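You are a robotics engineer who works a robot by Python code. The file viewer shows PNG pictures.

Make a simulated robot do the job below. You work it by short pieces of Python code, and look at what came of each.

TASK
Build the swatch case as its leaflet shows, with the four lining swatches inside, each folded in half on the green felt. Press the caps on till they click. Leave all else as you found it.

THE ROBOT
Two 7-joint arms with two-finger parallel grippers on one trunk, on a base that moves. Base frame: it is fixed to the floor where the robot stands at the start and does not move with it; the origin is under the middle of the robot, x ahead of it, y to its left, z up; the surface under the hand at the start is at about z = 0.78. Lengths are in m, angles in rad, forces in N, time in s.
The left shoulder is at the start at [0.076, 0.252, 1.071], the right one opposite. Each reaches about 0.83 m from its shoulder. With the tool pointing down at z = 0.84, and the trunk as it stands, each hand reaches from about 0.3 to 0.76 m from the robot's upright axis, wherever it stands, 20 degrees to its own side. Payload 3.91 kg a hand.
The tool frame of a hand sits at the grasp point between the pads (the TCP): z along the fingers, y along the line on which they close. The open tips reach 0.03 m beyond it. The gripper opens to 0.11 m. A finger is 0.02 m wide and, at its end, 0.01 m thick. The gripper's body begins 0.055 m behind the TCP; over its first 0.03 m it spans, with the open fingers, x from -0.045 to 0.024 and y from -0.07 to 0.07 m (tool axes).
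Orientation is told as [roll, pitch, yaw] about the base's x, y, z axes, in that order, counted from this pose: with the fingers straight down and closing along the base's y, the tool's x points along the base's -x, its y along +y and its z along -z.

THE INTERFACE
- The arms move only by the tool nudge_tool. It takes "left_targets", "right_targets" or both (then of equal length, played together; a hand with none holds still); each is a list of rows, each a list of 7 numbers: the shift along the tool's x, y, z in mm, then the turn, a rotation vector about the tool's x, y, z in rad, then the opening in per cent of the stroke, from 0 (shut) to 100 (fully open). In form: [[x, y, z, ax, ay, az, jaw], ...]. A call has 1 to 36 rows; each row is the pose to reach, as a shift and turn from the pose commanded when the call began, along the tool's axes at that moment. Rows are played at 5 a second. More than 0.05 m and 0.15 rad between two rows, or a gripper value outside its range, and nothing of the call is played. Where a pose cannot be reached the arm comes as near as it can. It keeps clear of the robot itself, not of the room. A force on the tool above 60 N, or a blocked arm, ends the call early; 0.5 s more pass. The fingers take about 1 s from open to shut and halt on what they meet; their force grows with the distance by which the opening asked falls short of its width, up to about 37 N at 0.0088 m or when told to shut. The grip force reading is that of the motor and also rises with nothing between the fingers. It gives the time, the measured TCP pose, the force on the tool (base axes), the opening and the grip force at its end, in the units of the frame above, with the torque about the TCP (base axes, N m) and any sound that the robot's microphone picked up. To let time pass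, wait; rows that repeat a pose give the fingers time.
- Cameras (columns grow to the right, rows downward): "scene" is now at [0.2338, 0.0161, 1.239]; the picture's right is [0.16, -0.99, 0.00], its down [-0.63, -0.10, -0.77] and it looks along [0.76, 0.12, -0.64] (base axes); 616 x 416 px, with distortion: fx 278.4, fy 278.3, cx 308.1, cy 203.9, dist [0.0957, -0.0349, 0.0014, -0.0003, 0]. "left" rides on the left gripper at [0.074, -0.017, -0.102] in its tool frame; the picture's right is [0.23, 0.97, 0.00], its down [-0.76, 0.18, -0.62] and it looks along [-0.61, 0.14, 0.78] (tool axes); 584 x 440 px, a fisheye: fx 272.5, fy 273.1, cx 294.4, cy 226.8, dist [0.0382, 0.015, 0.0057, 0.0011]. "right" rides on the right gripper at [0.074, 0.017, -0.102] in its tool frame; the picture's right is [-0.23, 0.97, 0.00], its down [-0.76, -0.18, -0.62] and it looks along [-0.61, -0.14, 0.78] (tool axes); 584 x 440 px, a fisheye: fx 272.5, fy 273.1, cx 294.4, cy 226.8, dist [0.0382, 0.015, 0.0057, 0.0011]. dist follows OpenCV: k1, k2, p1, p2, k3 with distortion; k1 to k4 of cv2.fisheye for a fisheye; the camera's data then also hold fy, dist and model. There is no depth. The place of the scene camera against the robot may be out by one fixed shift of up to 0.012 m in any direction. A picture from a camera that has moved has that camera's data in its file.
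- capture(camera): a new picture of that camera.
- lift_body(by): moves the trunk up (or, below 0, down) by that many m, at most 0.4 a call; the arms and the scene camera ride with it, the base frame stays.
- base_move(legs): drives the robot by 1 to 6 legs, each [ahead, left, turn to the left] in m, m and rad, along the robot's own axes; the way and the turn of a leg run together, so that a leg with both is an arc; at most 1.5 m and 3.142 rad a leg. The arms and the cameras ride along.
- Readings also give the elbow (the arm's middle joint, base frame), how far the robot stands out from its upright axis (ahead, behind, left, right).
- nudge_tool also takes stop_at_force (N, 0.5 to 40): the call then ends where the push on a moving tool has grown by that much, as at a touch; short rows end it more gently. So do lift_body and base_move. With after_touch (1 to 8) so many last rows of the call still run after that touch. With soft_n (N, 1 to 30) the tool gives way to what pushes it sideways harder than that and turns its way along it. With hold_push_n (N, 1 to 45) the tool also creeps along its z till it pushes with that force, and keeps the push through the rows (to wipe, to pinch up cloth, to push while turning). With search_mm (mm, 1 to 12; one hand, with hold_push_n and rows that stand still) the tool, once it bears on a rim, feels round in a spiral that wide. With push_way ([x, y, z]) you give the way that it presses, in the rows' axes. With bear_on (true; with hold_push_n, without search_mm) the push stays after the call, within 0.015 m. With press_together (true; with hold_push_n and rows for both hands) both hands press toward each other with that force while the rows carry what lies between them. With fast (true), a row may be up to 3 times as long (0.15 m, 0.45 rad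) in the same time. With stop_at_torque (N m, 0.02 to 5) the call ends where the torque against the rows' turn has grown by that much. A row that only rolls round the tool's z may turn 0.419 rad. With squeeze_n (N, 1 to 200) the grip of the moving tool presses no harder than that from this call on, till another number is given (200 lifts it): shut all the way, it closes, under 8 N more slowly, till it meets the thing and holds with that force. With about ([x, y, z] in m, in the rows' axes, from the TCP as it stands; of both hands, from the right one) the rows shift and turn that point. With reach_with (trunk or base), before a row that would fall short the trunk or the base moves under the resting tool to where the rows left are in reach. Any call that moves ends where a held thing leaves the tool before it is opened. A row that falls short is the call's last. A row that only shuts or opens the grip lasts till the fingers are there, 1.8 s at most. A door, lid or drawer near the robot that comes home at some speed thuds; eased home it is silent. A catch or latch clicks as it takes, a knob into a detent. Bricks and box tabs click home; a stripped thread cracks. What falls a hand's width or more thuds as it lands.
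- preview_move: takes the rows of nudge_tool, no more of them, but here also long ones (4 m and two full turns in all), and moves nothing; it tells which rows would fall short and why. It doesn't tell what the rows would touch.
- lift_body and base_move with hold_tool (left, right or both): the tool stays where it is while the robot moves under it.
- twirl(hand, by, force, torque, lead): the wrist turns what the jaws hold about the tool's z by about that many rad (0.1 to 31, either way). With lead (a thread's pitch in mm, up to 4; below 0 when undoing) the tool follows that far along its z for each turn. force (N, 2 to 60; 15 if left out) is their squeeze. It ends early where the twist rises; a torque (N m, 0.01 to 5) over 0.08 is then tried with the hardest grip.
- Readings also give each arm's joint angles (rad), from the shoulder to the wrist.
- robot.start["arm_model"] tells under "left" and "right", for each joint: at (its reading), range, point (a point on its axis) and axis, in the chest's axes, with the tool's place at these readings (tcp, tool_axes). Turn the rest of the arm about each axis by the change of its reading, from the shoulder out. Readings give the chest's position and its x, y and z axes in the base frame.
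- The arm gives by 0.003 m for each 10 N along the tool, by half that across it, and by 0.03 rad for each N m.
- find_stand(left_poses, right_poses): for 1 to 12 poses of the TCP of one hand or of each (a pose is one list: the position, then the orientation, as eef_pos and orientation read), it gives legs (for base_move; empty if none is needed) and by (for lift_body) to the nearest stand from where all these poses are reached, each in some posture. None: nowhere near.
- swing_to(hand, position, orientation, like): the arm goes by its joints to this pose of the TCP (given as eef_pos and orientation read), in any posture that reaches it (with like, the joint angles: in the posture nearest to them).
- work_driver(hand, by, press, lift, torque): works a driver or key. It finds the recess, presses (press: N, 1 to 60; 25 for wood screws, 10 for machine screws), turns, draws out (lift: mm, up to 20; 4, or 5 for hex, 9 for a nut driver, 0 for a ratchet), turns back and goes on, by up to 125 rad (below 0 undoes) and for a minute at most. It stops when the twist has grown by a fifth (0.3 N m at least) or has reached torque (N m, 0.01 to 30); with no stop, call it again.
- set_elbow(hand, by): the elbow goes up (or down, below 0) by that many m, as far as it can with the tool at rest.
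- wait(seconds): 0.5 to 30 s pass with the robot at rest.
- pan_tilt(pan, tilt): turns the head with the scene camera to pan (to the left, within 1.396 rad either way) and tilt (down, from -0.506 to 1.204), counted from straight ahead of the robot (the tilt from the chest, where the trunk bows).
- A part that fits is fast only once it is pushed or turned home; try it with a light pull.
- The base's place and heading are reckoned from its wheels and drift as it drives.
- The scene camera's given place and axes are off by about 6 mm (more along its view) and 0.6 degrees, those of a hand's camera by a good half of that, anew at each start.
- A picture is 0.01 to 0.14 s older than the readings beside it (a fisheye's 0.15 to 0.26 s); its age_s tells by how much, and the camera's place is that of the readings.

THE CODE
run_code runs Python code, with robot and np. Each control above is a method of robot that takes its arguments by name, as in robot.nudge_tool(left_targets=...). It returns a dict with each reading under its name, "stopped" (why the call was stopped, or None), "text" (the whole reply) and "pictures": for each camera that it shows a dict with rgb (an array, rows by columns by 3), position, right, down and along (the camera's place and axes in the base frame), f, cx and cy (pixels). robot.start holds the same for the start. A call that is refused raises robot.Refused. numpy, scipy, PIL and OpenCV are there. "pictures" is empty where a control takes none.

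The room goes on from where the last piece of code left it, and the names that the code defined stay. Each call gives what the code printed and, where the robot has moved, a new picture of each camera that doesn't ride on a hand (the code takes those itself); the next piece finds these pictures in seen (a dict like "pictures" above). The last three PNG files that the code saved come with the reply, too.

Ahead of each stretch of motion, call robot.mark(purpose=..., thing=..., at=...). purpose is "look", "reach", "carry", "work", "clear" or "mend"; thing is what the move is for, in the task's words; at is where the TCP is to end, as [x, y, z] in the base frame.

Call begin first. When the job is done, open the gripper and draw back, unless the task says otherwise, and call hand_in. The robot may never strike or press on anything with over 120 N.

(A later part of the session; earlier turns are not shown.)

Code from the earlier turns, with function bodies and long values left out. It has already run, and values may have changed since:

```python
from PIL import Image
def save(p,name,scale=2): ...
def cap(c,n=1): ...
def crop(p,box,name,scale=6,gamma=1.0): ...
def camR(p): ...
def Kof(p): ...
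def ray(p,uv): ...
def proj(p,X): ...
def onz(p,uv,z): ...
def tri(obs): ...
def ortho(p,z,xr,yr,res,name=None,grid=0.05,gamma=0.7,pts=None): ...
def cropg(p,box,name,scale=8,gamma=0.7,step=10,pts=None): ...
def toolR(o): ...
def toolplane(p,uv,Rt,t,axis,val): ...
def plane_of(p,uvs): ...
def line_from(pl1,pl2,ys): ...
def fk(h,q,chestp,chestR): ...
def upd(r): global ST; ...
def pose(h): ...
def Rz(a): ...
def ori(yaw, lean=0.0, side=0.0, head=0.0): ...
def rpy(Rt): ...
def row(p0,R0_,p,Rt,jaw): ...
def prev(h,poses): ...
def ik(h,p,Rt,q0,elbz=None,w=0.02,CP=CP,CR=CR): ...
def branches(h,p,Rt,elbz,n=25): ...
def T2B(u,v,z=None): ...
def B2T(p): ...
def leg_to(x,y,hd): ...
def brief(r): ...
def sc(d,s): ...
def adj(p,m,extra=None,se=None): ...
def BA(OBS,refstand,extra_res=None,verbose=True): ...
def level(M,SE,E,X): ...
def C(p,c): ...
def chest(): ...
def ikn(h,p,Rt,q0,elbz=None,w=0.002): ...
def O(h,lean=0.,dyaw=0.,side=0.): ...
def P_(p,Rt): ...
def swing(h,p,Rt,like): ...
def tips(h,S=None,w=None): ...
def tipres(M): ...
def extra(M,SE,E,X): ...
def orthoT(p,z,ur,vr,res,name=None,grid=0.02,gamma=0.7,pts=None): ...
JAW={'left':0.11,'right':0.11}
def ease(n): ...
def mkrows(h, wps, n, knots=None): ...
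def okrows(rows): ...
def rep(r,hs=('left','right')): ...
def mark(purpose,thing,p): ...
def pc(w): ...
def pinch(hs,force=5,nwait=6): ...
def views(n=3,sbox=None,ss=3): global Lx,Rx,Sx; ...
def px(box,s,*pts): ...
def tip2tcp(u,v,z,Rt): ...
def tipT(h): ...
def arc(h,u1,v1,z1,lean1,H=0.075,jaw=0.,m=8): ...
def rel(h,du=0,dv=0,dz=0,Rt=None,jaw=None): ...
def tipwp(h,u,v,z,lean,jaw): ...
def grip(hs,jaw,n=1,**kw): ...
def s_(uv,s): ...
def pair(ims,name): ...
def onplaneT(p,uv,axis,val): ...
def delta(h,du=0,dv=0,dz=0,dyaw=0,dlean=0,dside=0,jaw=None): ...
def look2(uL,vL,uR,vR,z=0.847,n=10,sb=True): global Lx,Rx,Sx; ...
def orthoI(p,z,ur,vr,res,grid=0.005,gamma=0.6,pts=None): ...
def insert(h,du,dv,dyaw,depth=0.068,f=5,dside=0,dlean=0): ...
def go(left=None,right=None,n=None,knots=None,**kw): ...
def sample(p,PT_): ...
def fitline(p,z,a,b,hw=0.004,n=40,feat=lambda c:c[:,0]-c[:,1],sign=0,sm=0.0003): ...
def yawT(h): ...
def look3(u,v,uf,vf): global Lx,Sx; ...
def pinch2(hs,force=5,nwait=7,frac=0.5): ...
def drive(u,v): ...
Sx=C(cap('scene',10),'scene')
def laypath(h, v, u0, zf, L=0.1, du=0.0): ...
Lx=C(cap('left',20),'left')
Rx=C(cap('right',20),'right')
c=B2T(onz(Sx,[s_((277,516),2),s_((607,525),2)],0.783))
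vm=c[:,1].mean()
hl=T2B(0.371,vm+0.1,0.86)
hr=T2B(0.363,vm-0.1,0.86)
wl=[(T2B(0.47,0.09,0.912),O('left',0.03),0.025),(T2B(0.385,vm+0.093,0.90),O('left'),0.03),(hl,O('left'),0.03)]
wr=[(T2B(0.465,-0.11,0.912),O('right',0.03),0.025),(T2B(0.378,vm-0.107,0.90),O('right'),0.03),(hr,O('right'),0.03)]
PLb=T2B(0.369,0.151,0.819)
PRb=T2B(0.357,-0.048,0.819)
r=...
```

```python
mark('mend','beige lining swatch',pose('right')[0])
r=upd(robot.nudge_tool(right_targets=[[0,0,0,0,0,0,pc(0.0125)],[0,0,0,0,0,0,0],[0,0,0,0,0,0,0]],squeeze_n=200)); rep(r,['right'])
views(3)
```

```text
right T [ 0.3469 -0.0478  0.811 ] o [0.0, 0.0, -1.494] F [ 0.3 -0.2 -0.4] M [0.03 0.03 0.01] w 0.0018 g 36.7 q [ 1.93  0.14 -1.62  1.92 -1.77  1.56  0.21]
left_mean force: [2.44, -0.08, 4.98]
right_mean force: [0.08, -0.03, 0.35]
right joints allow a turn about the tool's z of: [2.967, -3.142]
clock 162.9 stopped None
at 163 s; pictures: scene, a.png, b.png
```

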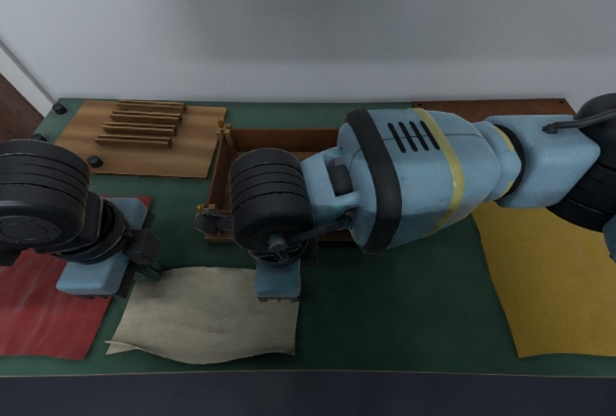

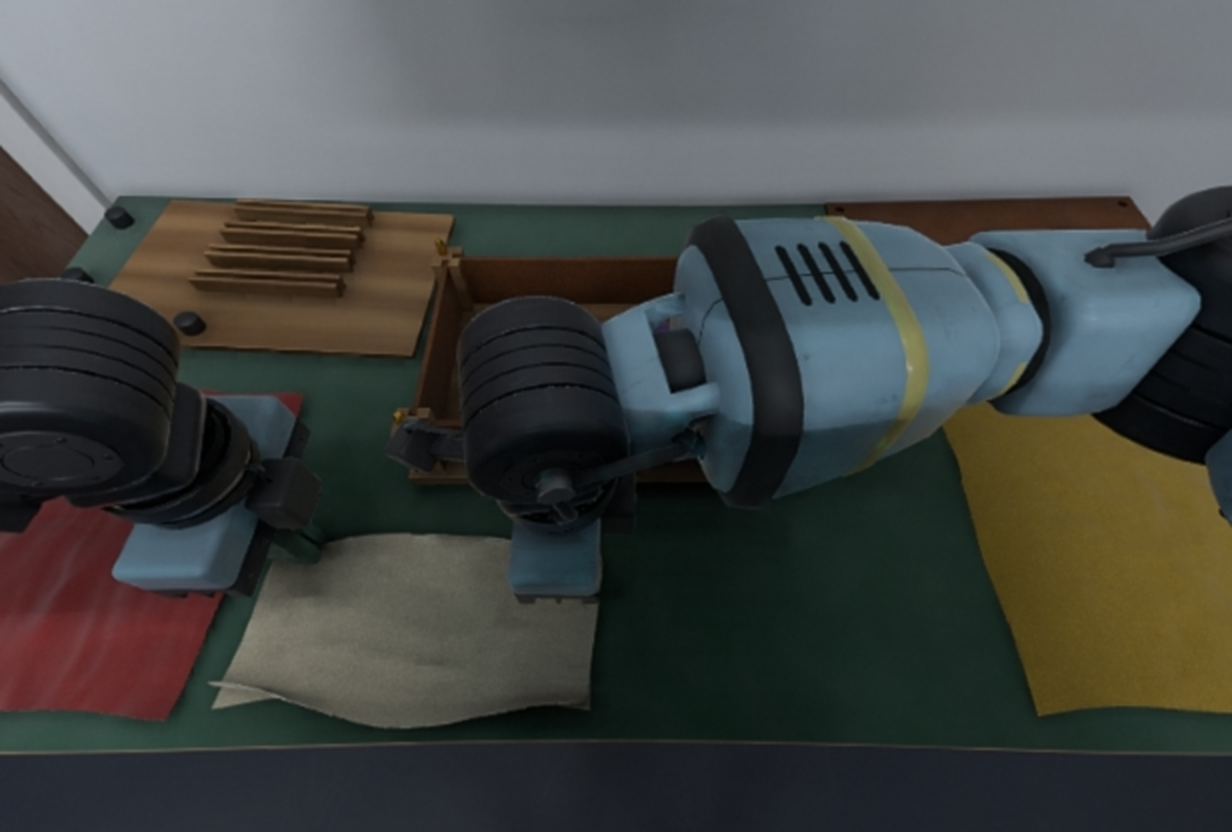

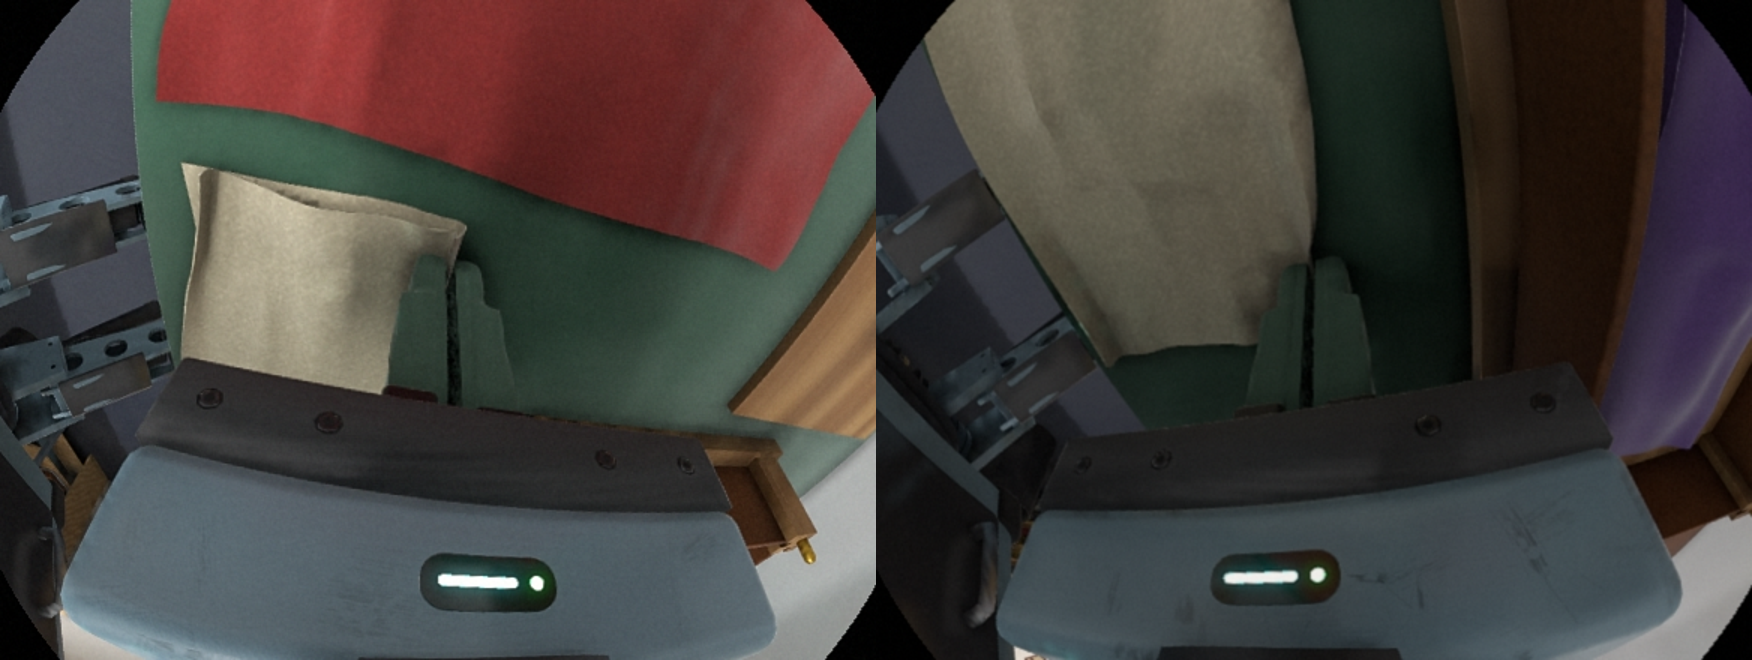

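```python
w={h:[tipwp(h,tipT(h)[0]-0.004,tipT(h)[1],0.812,0.02,0.)] for h in ('left','right')}
mark('carry','beige lining swatch',T2B(0.55,0.0185,0.84))
r=go(**w,n=4)
views(4)
```

```text
left T [0.3526 0.1511 0.8401] o [0.016, -0.004, -1.496] F [ 0.5 -0.  -0.2] M [0.02 0.08 0.  ] w 0.0018 g 31.5 q [ 1.92  1.05 -1.51  2.37  1.41 -1.55 -0.26]
right T [ 0.3404 -0.048   0.8396] o [0.021, 0.002, -1.496] F [-0.  -0.1  0.2] M [0.02 0.02 0.01] w 0.0018 g 37.4 q [ 1.98  0.14 -1.58  1.96 -1.73  1.6   0.26]
left joints allow a turn about the tool's z of: [2.618, -3.316]
right joints allow a turn about the tool's z of: [2.793, -3.142]
clock 164.1 stopped None
at 164 s; pictures: scene, a.png, b.png
```

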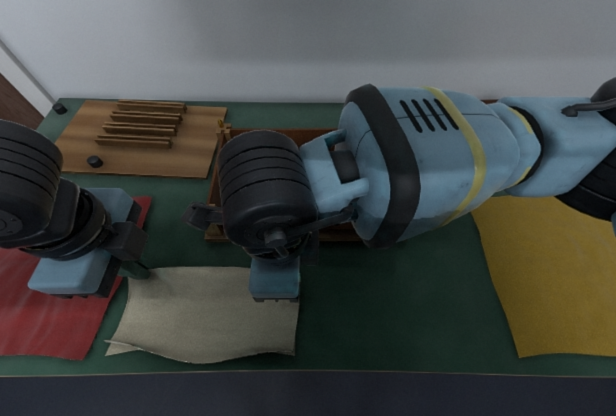

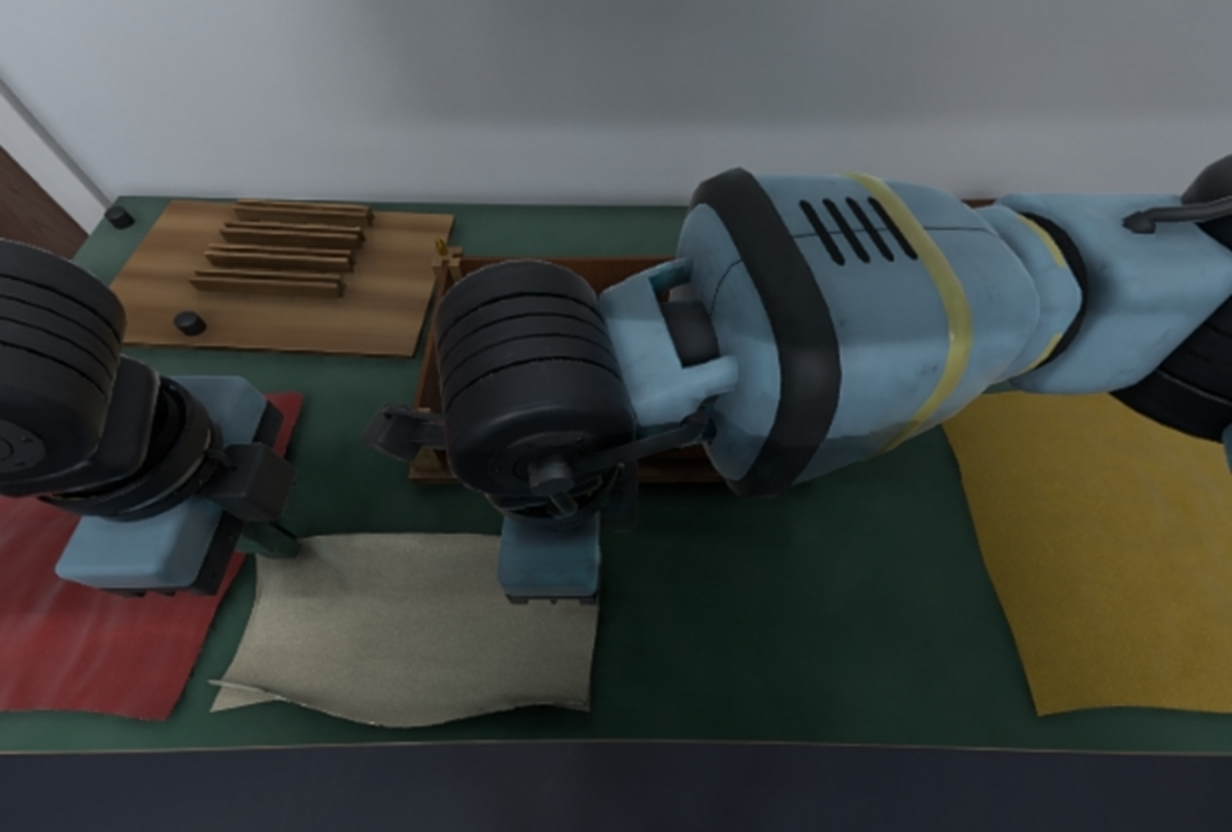

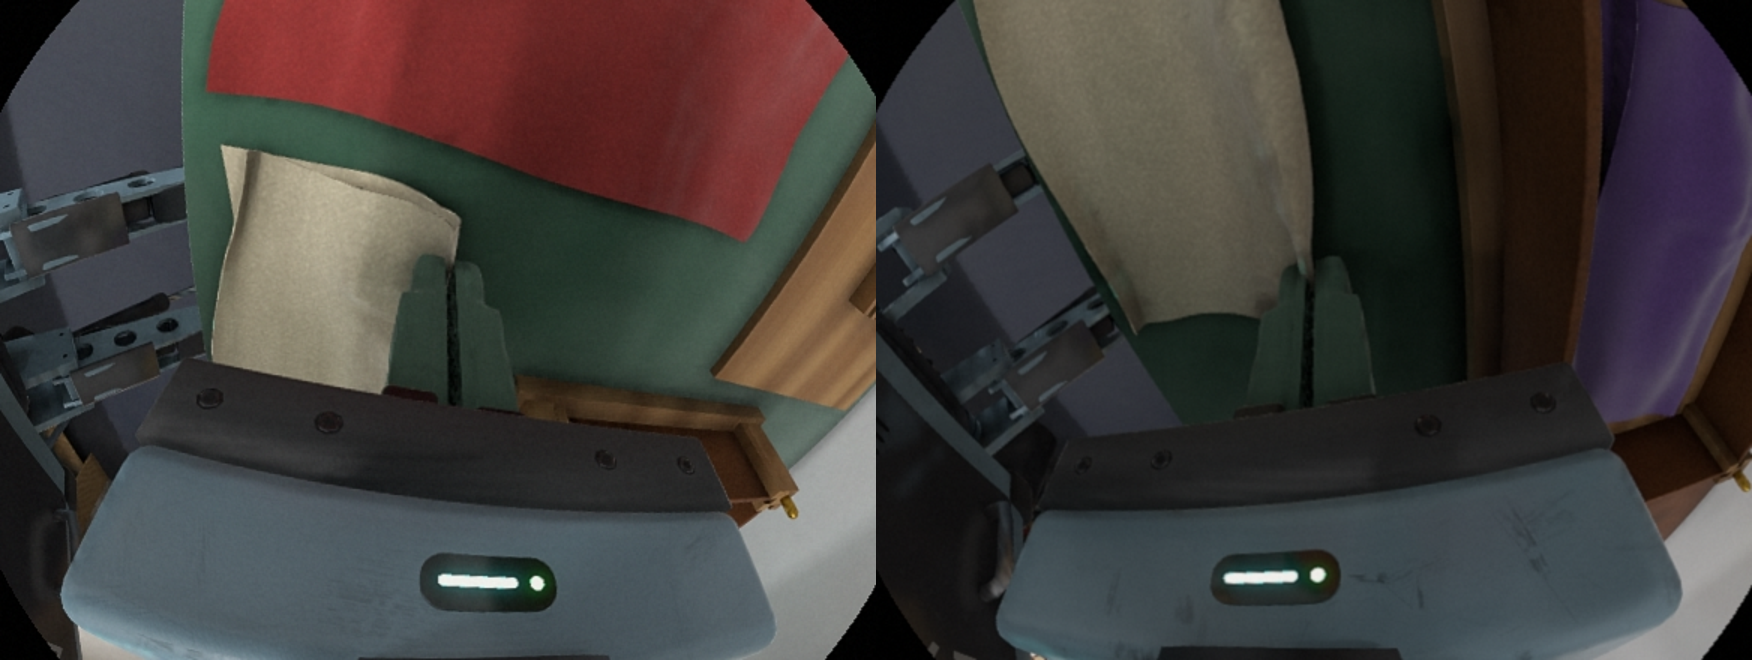

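```python
views(100)
for h in ('left','right'):
    print(h, pose(h), tipT(h), yawT(h))
print(JAW)
```

```text
left (array([0.34  , 0.1776, 0.8401]), array([[-0.0747,  0.9971,  0.0163],
       [ 0.9972,  0.0748, -0.0028],
       [-0.004 ,  0.016 , -0.9999]])) [0.353  0.151  0.8101] -1.5724
right (array([ 0.3431, -0.0219,  0.8396]), array([[-0.0747,  0.997 ,  0.0208],
       [ 0.9972,  0.0747,  0.0036],
       [ 0.002 ,  0.021 , -0.9998]])) [ 0.3411 -0.048   0.8096] -1.5724
{'left': 0.0, 'right': 0.0}
at 164 s; pictures: a.png, b.png
```

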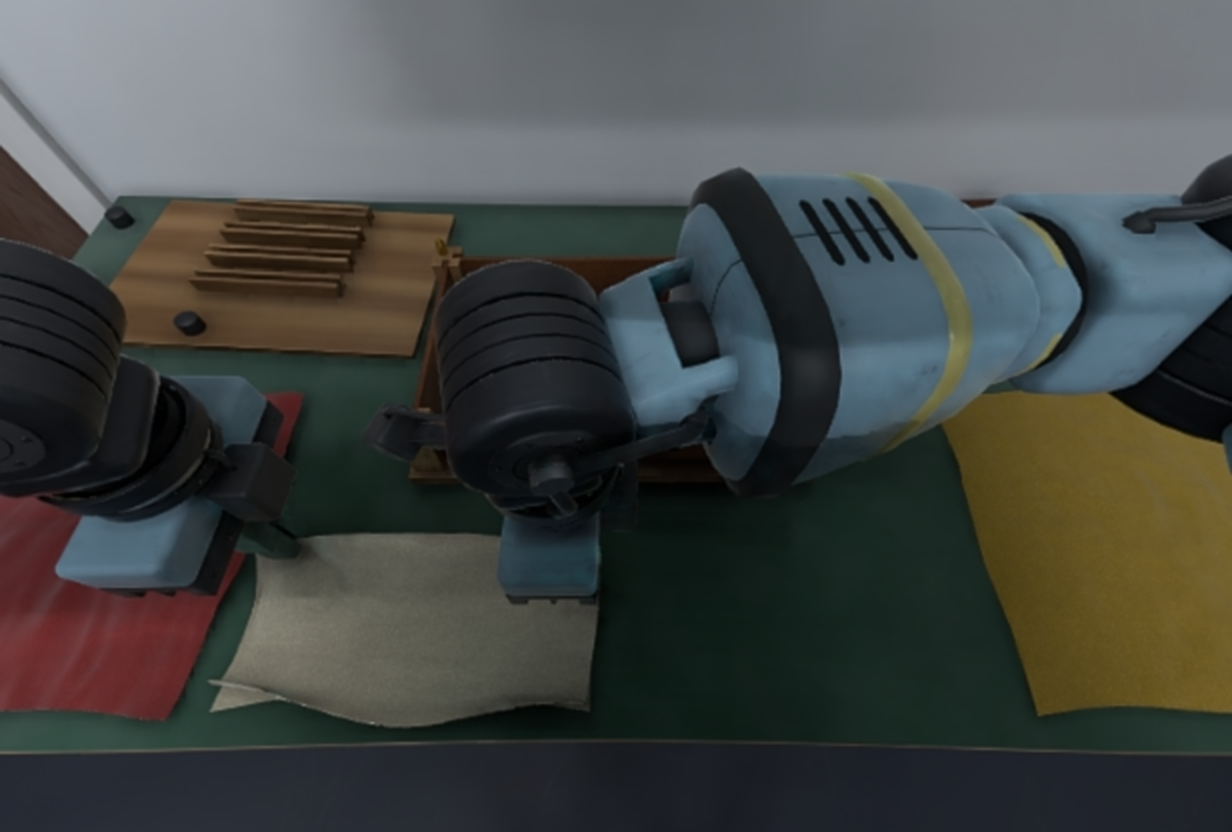

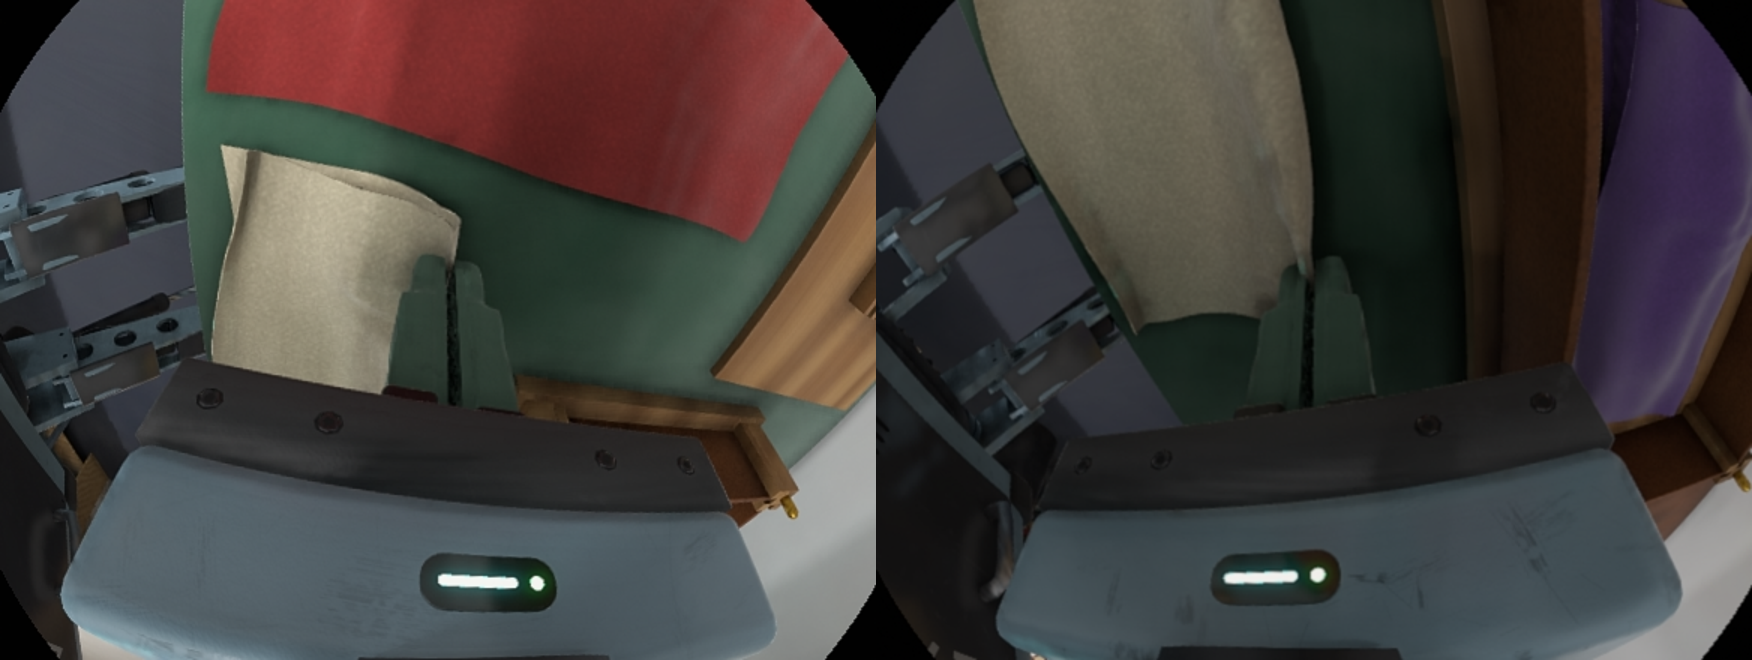

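```python
V1={'left':0.0185,'right':-0.1805}
w={}
for h in V1:
    t=tipT(h); v1=V1[h]
    w[h]=[tipwp(h,0.343,t[1]+(v1-t[1])*0.03,0.88,0.06,0.),tipwp(h,0.385,t[1]+(v1-t[1])*0.7,0.975,0.18,0.),tipwp(h,0.455,v1,0.985,0.18,0.)]
mark('carry','beige swatch',w['left'][-1][0])
r=go(left=w['left'],right=w['right'],n=16)
if r is not None:
    views(101)
    print(tipT('left'),tipT('right'))
```

```text
left T [0.4502 0.0177 1.0131] o [0.18, 0.007, -1.487] F [ 0.1  0.1 -0.2] M [ 0.    0.03 -0.02] w 0.0018 g 30.7 q [ 2.27  0.53 -1.35  1.94  1.62 -1.78 -0.15]
right T [ 0.4502 -0.18    1.0147] o [0.183, -0.005, -1.494] F [0.3 0.4 0.3] M [-0.05  0.07  0.  ] w 0.0018 g 37.0 q [ 2.33  0.51 -1.42  1.93 -1.49  1.72 -0.14]
left joints allow a turn about the tool's z of: [2.793, -3.142]
right joints allow a turn about the tool's z of: [3.142, -2.793]
clock 167.7 stopped None
[0.4555 0.0179 0.9836] [ 0.4556 -0.1801  0.9852]
at 169 s; pictures: scene, a.png, b.png
```

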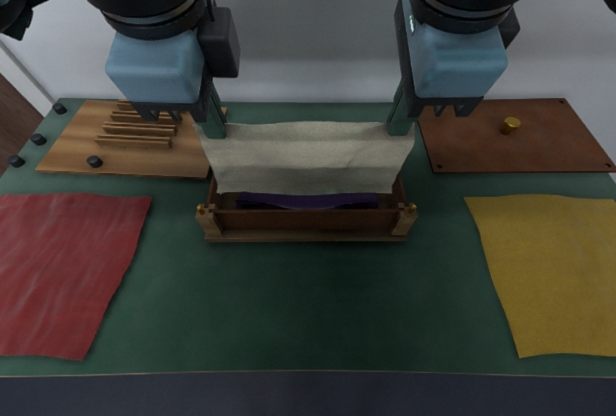

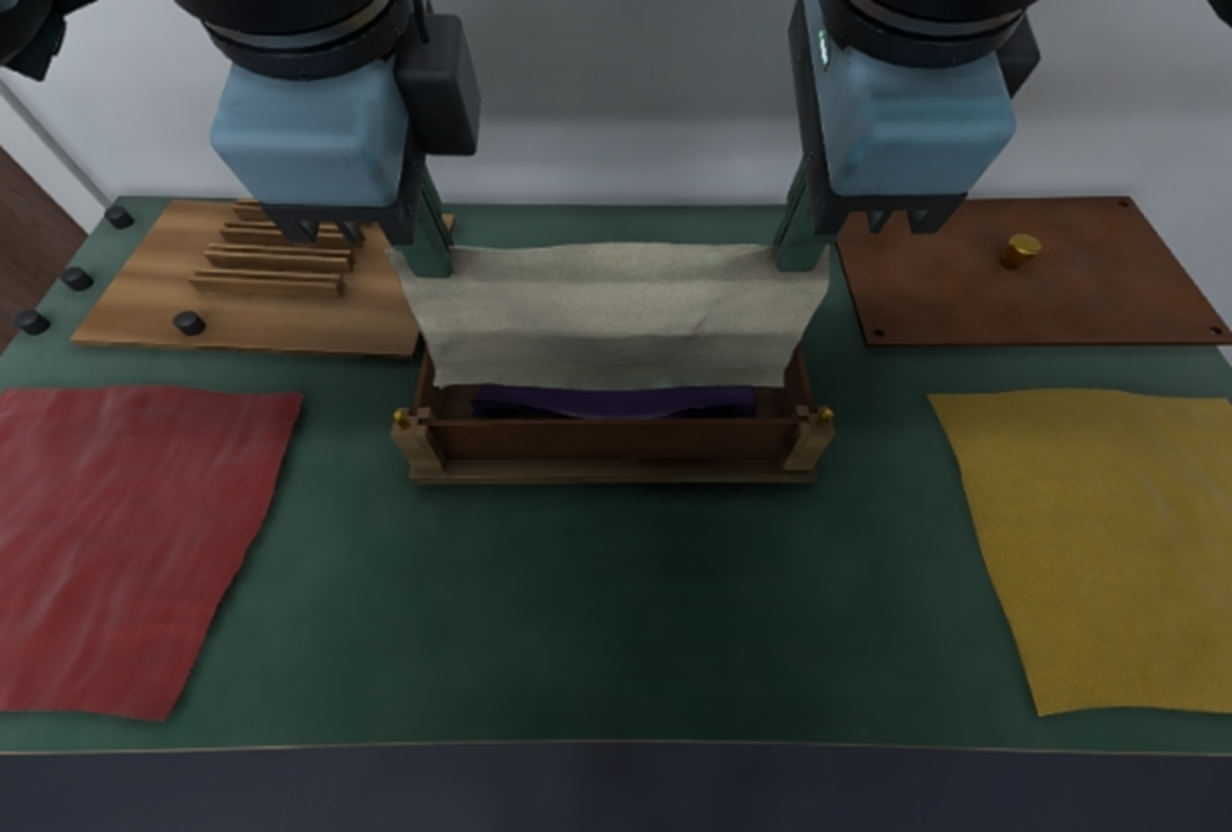

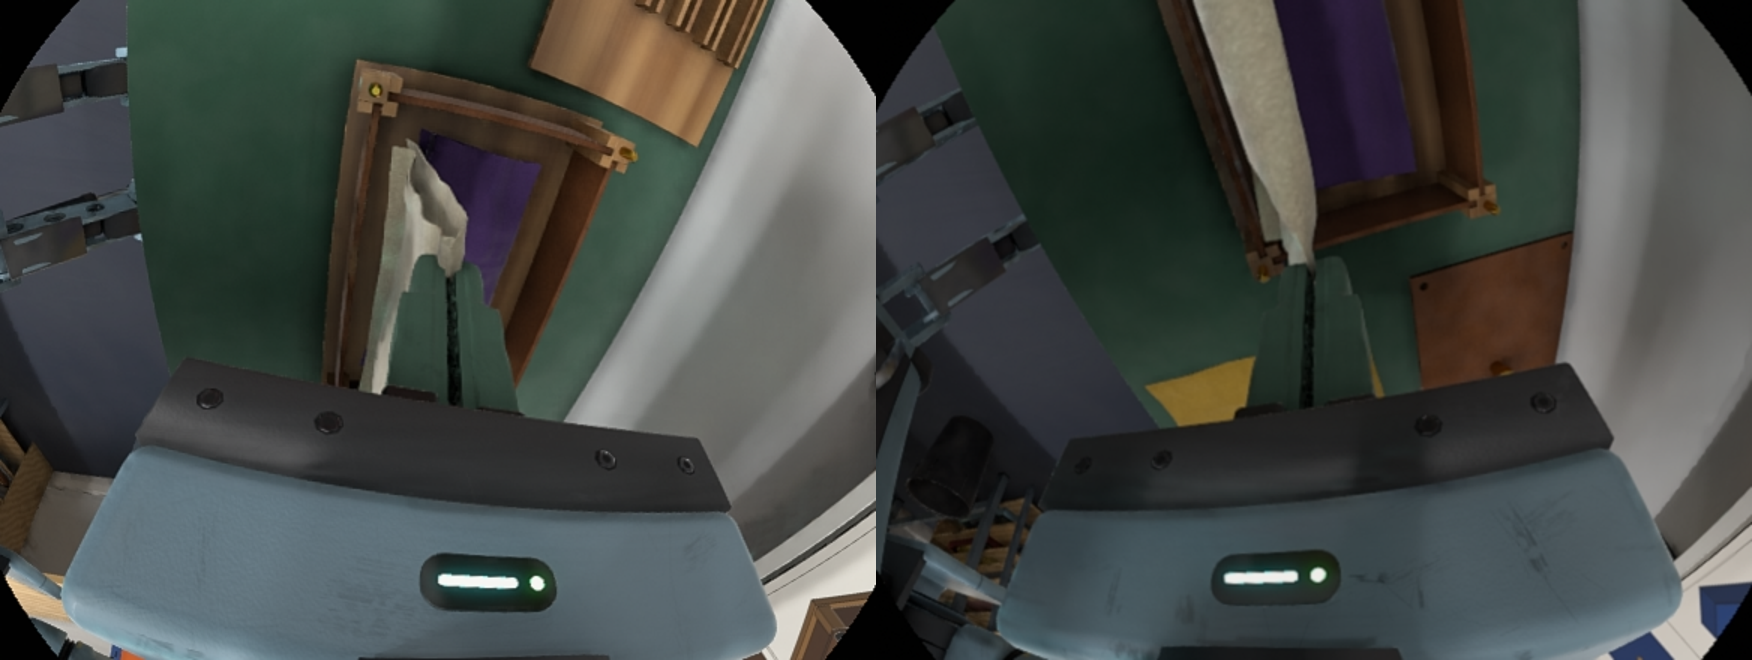

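```python
X,e=tri([(Sx,s_((435,387),2)),(Lx,s_((393,147),1.5))]); print(B2T(X),e)
X,e=tri([(Sx,s_((401,414),2)),(Lx,s_((375,90),1.5))]); print('NL pin',B2T(X),e)
X,e=tri([(Sx,s_((826,413),2)),(Rx,s_((1264-876,275),1.5))]); print('NR pin',B2T(X),e)
print(onplaneT(Sx,[s_((435,387),2),s_((600,390),2),s_((783,385),2)],0,0.45))
cropg(Lx,(220,30,340,190),'a.png',6)
cropg(Sx,(180,110,430,250),'b.png',5)
```

```text
[0.4395 0.0424 0.8794] [array([ 0.9, -0.9]), array([-1.2, -1.6])]
NL pin [0.4261 0.0694 0.8628] [array([ 0., -0.]), array([-0., -0.])]
NR pin [ 0.426  -0.2317  0.8651] [array([-0.,  0.]), array([0., 0.])]
[[ 0.45    0.0502  0.8619]
 [ 0.45   -0.0711  0.8585]
 [ 0.45   -0.2055  0.8653]]
at 169 s; pictures: a.png, b.png
```

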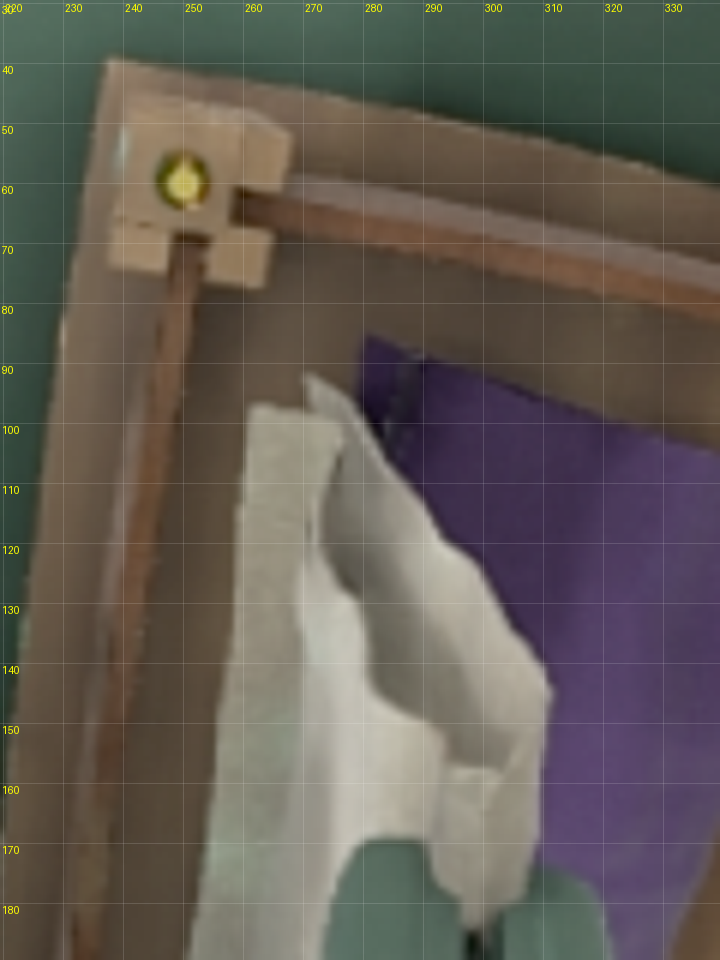

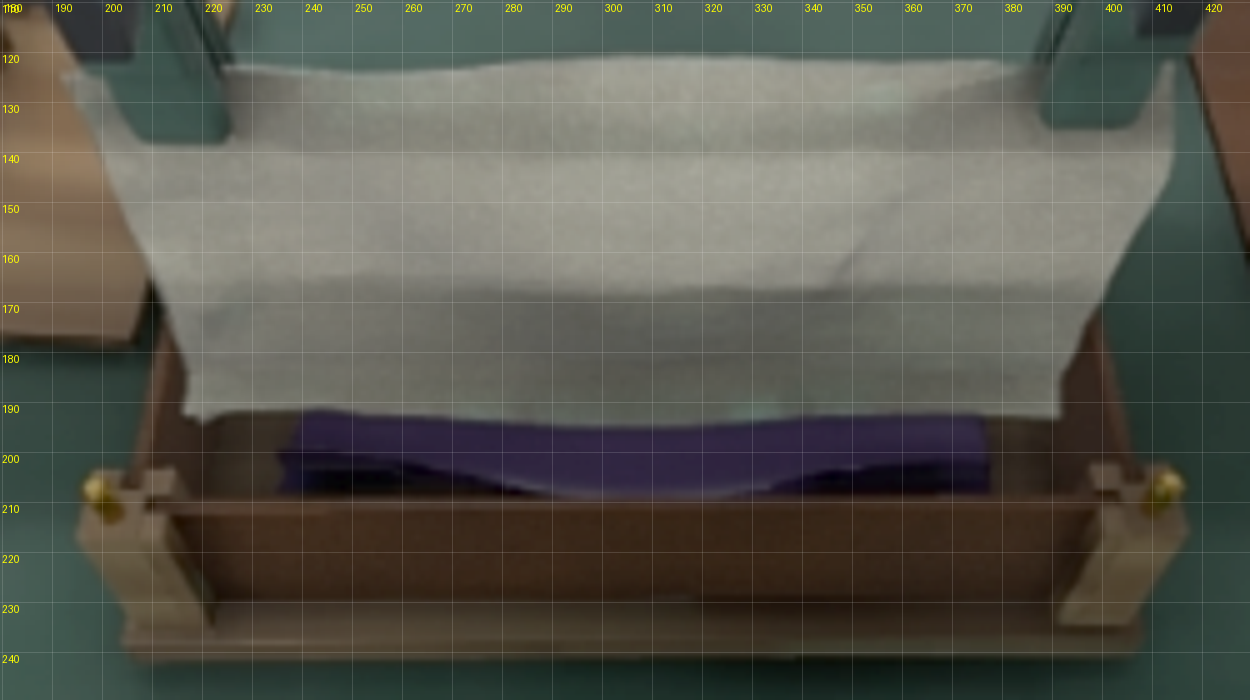

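```python
w={h:laypath(h,V1[h],0.453,0.797,0.104)[1:] for h in V1}
for h in V1:
    w[h]=[tipwp(h,0.463,V1[h],0.955,0.12,0.)]+w[h]
mark('carry','beige swatch',w['left'][-1][0])
r=go(left=w['left'],right=w['right'],n=20)
if r is not None:
    views(102)
    print(tipT('left'),tipT('right'))
```

```text
left T [0.5647 0.0185 0.8382] o [-0.326, -0.004, -1.497] F [ 0.5 -0.3  0.1] M [0.03 0.06 0.01] w 0.0018 g 30.7 q [ 1.99  0.22 -1.5   0.99  1.67 -1.77 -0.79]
right T [ 0.5637 -0.1799  0.8381] o [-0.333, -0.002, -1.494] F [-0.8 -0.3 -0.6] M [ 0.04 -0.11 -0.01] w 0.0018 g 37.0 q [ 2.02  0.19 -1.57  0.96 -1.41  1.74 -0.78]
left joints allow a turn about the tool's z of: [2.094, -3.84]
right joints allow a turn about the tool's z of: [3.84, -2.094]
clock 173.0 stopped None
[0.555  0.0184 0.8098] [ 0.5539 -0.1799  0.8097]
at 173 s; pictures: scene, a.png, b.png
```

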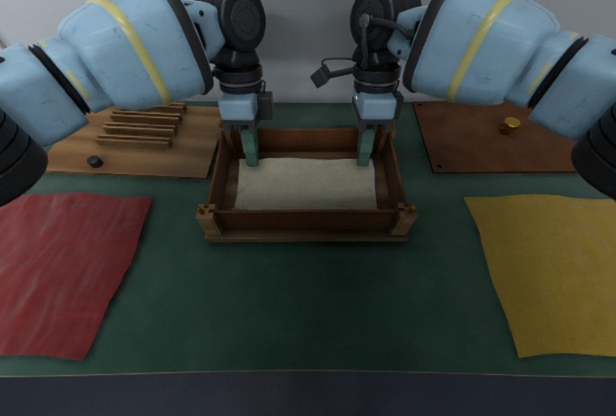

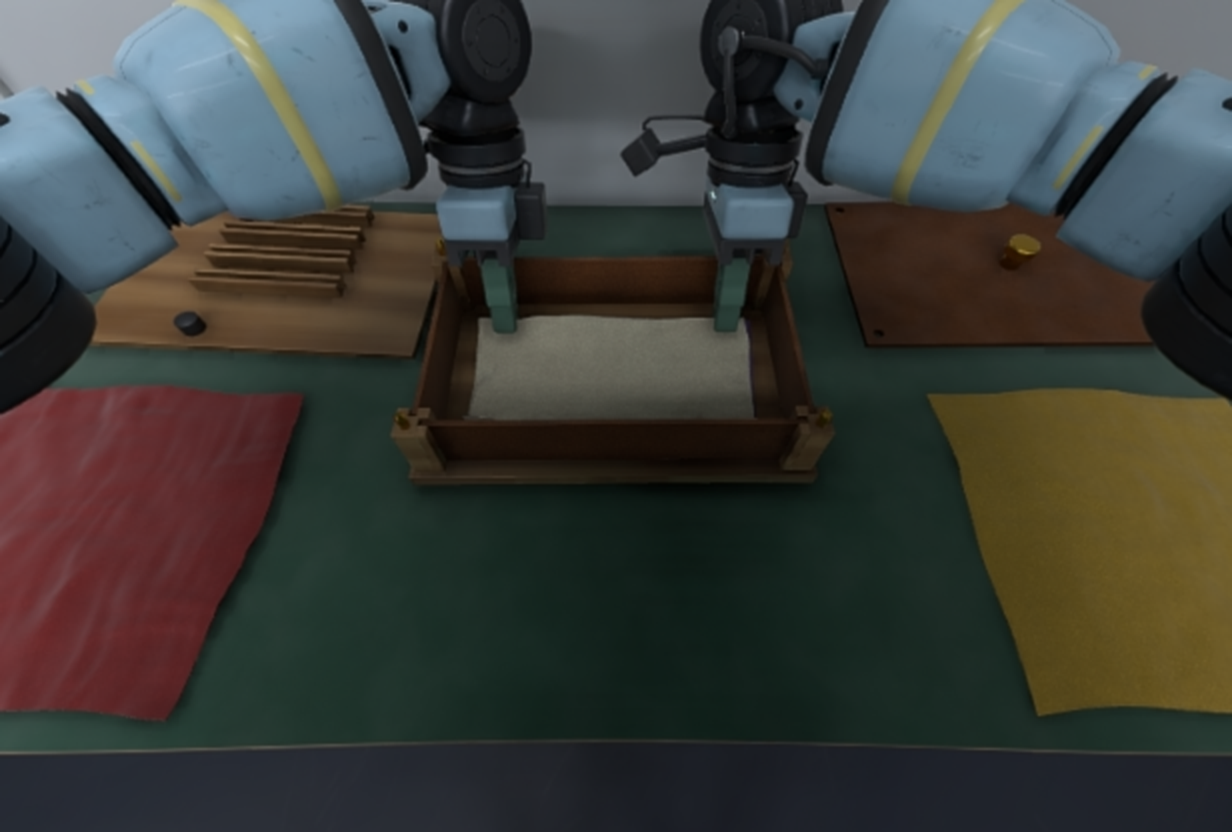

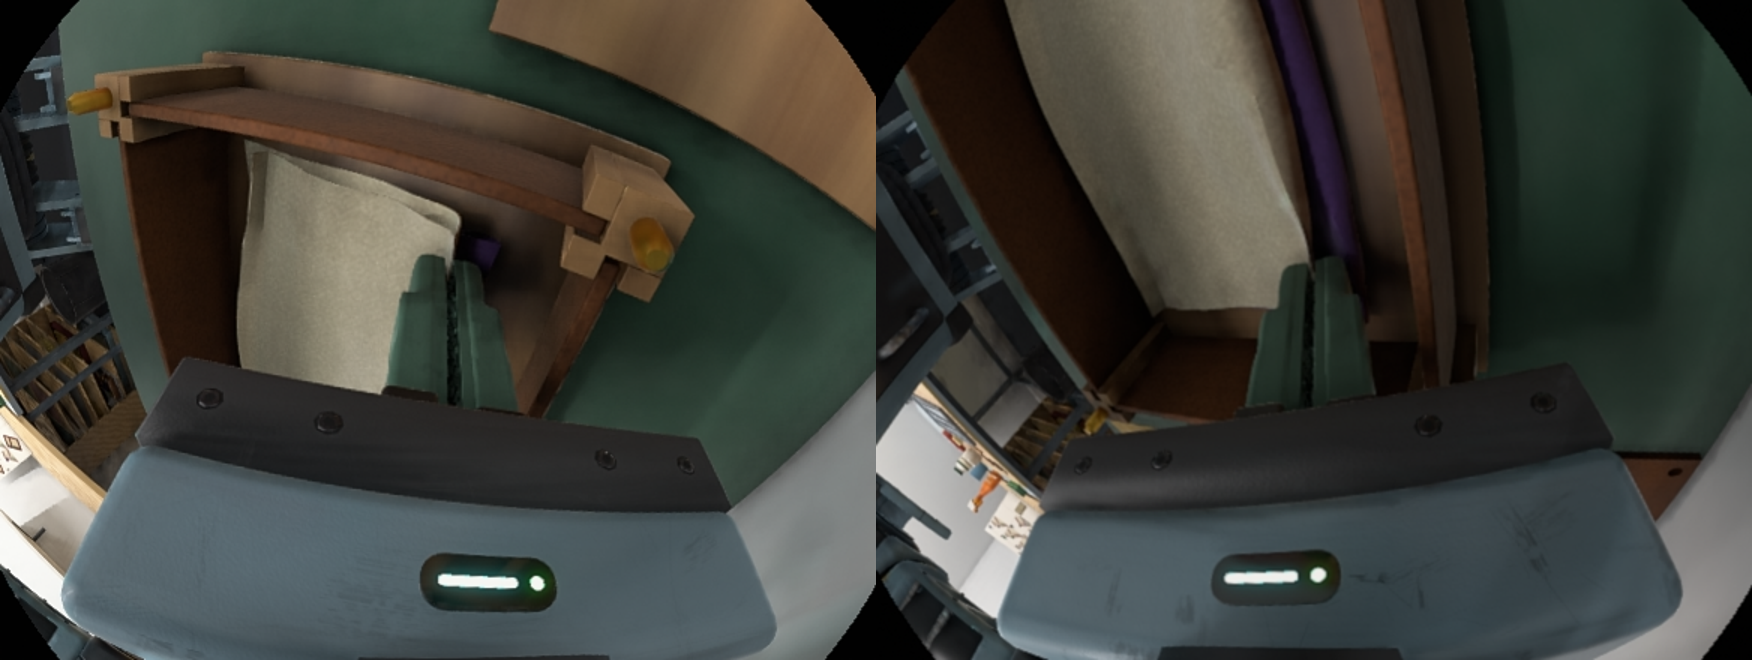

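```python
a=orthoI(Lx,0.80,(0.42,0.62),(-0.06,0.09),0.00025,0.01)
b=orthoI(Rx,0.80,(0.42,0.62),(-0.24,-0.09),0.00025,0.01)
im=Image.new('RGB',(a.width+b.width,a.height)); im.paste(a,(0,0)); im.paste(b,(a.width,0)); im.save('a.png')
```

```text
at 173 s; pictures: a.png
```

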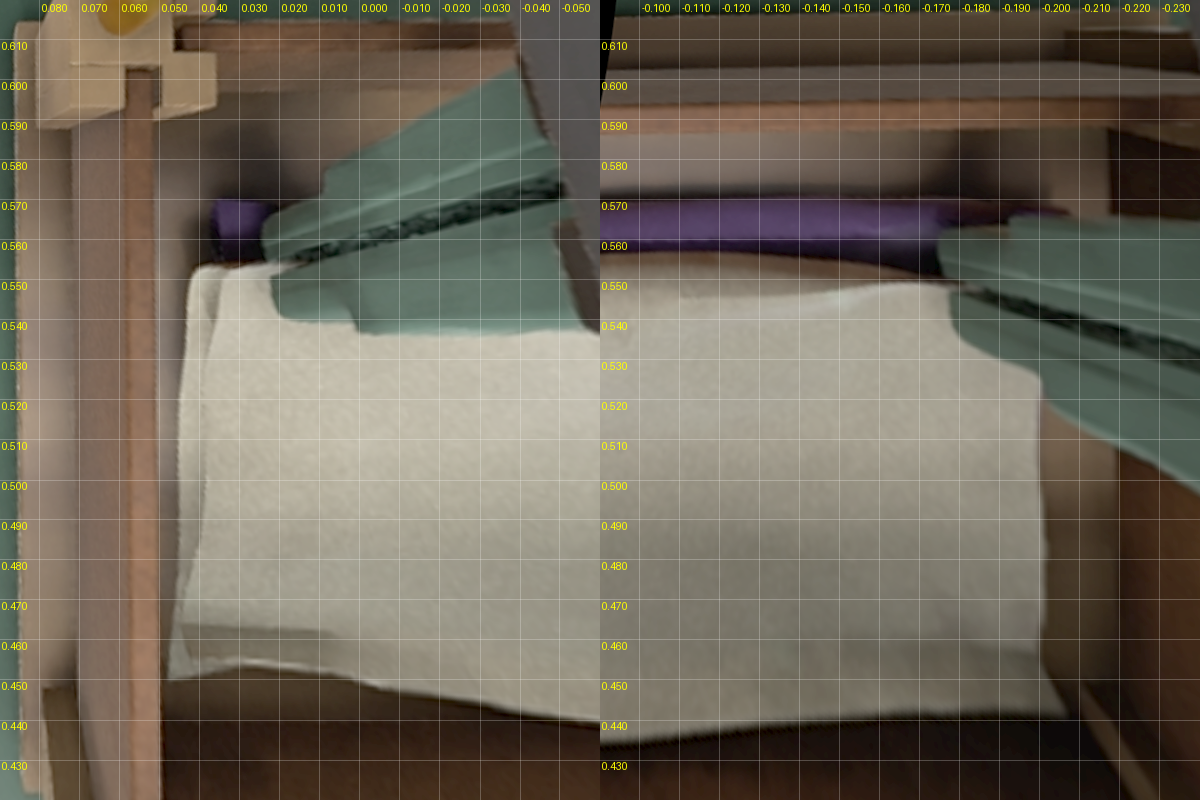

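```python
w={}
for h in V1:
    t0,_,tz=tipT(h); v=V1[h]
    w[h]=[tipwp(h,0.560,v,0.8085,-0.30,0.0),tipwp(h,0.563,v,0.808,-0.25,0.012),tipwp(h,0.569,v,0.807,-0.12,0.015),tipwp(h,0.573,v,0.807,0.02,0.015),tipwp(h,0.573,v,0.829,0.05,0.015),tipwp(h,0.55,v,0.885,0.05,0.02)]
mark('clear','beige swatch',w['left'][-1][0])
r=go(left=w['left'],right=w['right'],n=14,knots=[0,.14,.3,.45,.6,.76,1])
if r is not None:
    views(103)
    print(tipT('left'),tipT('right'))
```

```text
left T [0.5488 0.0176 0.9153] o [0.046, 0.002, -1.497] F [ 0.3  0.1 -0.2] M [0.01 0.05 0.01] w 0.0194 g 0.0 q [ 2.13  0.42 -1.49  1.51  1.54 -1.64 -0.49]
right T [ 0.549  -0.1816  0.9154] o [0.052, 0.004, -1.499] F [ 0.2  0.2 -0.2] M [-0.02  0.03  0.01] w 0.0187 g 0.1 q [ 2.17  0.41 -1.54  1.5  -1.58  1.6  -0.47]
left joints allow a turn about the tool's z of: [2.443, -3.491]
right joints allow a turn about the tool's z of: [3.491, -2.443]
clock 176.2 stopped None
[0.5502 0.0176 0.8853] [ 0.5506 -0.1815  0.8854]
at 176 s; pictures: scene, a.png, b.png
```

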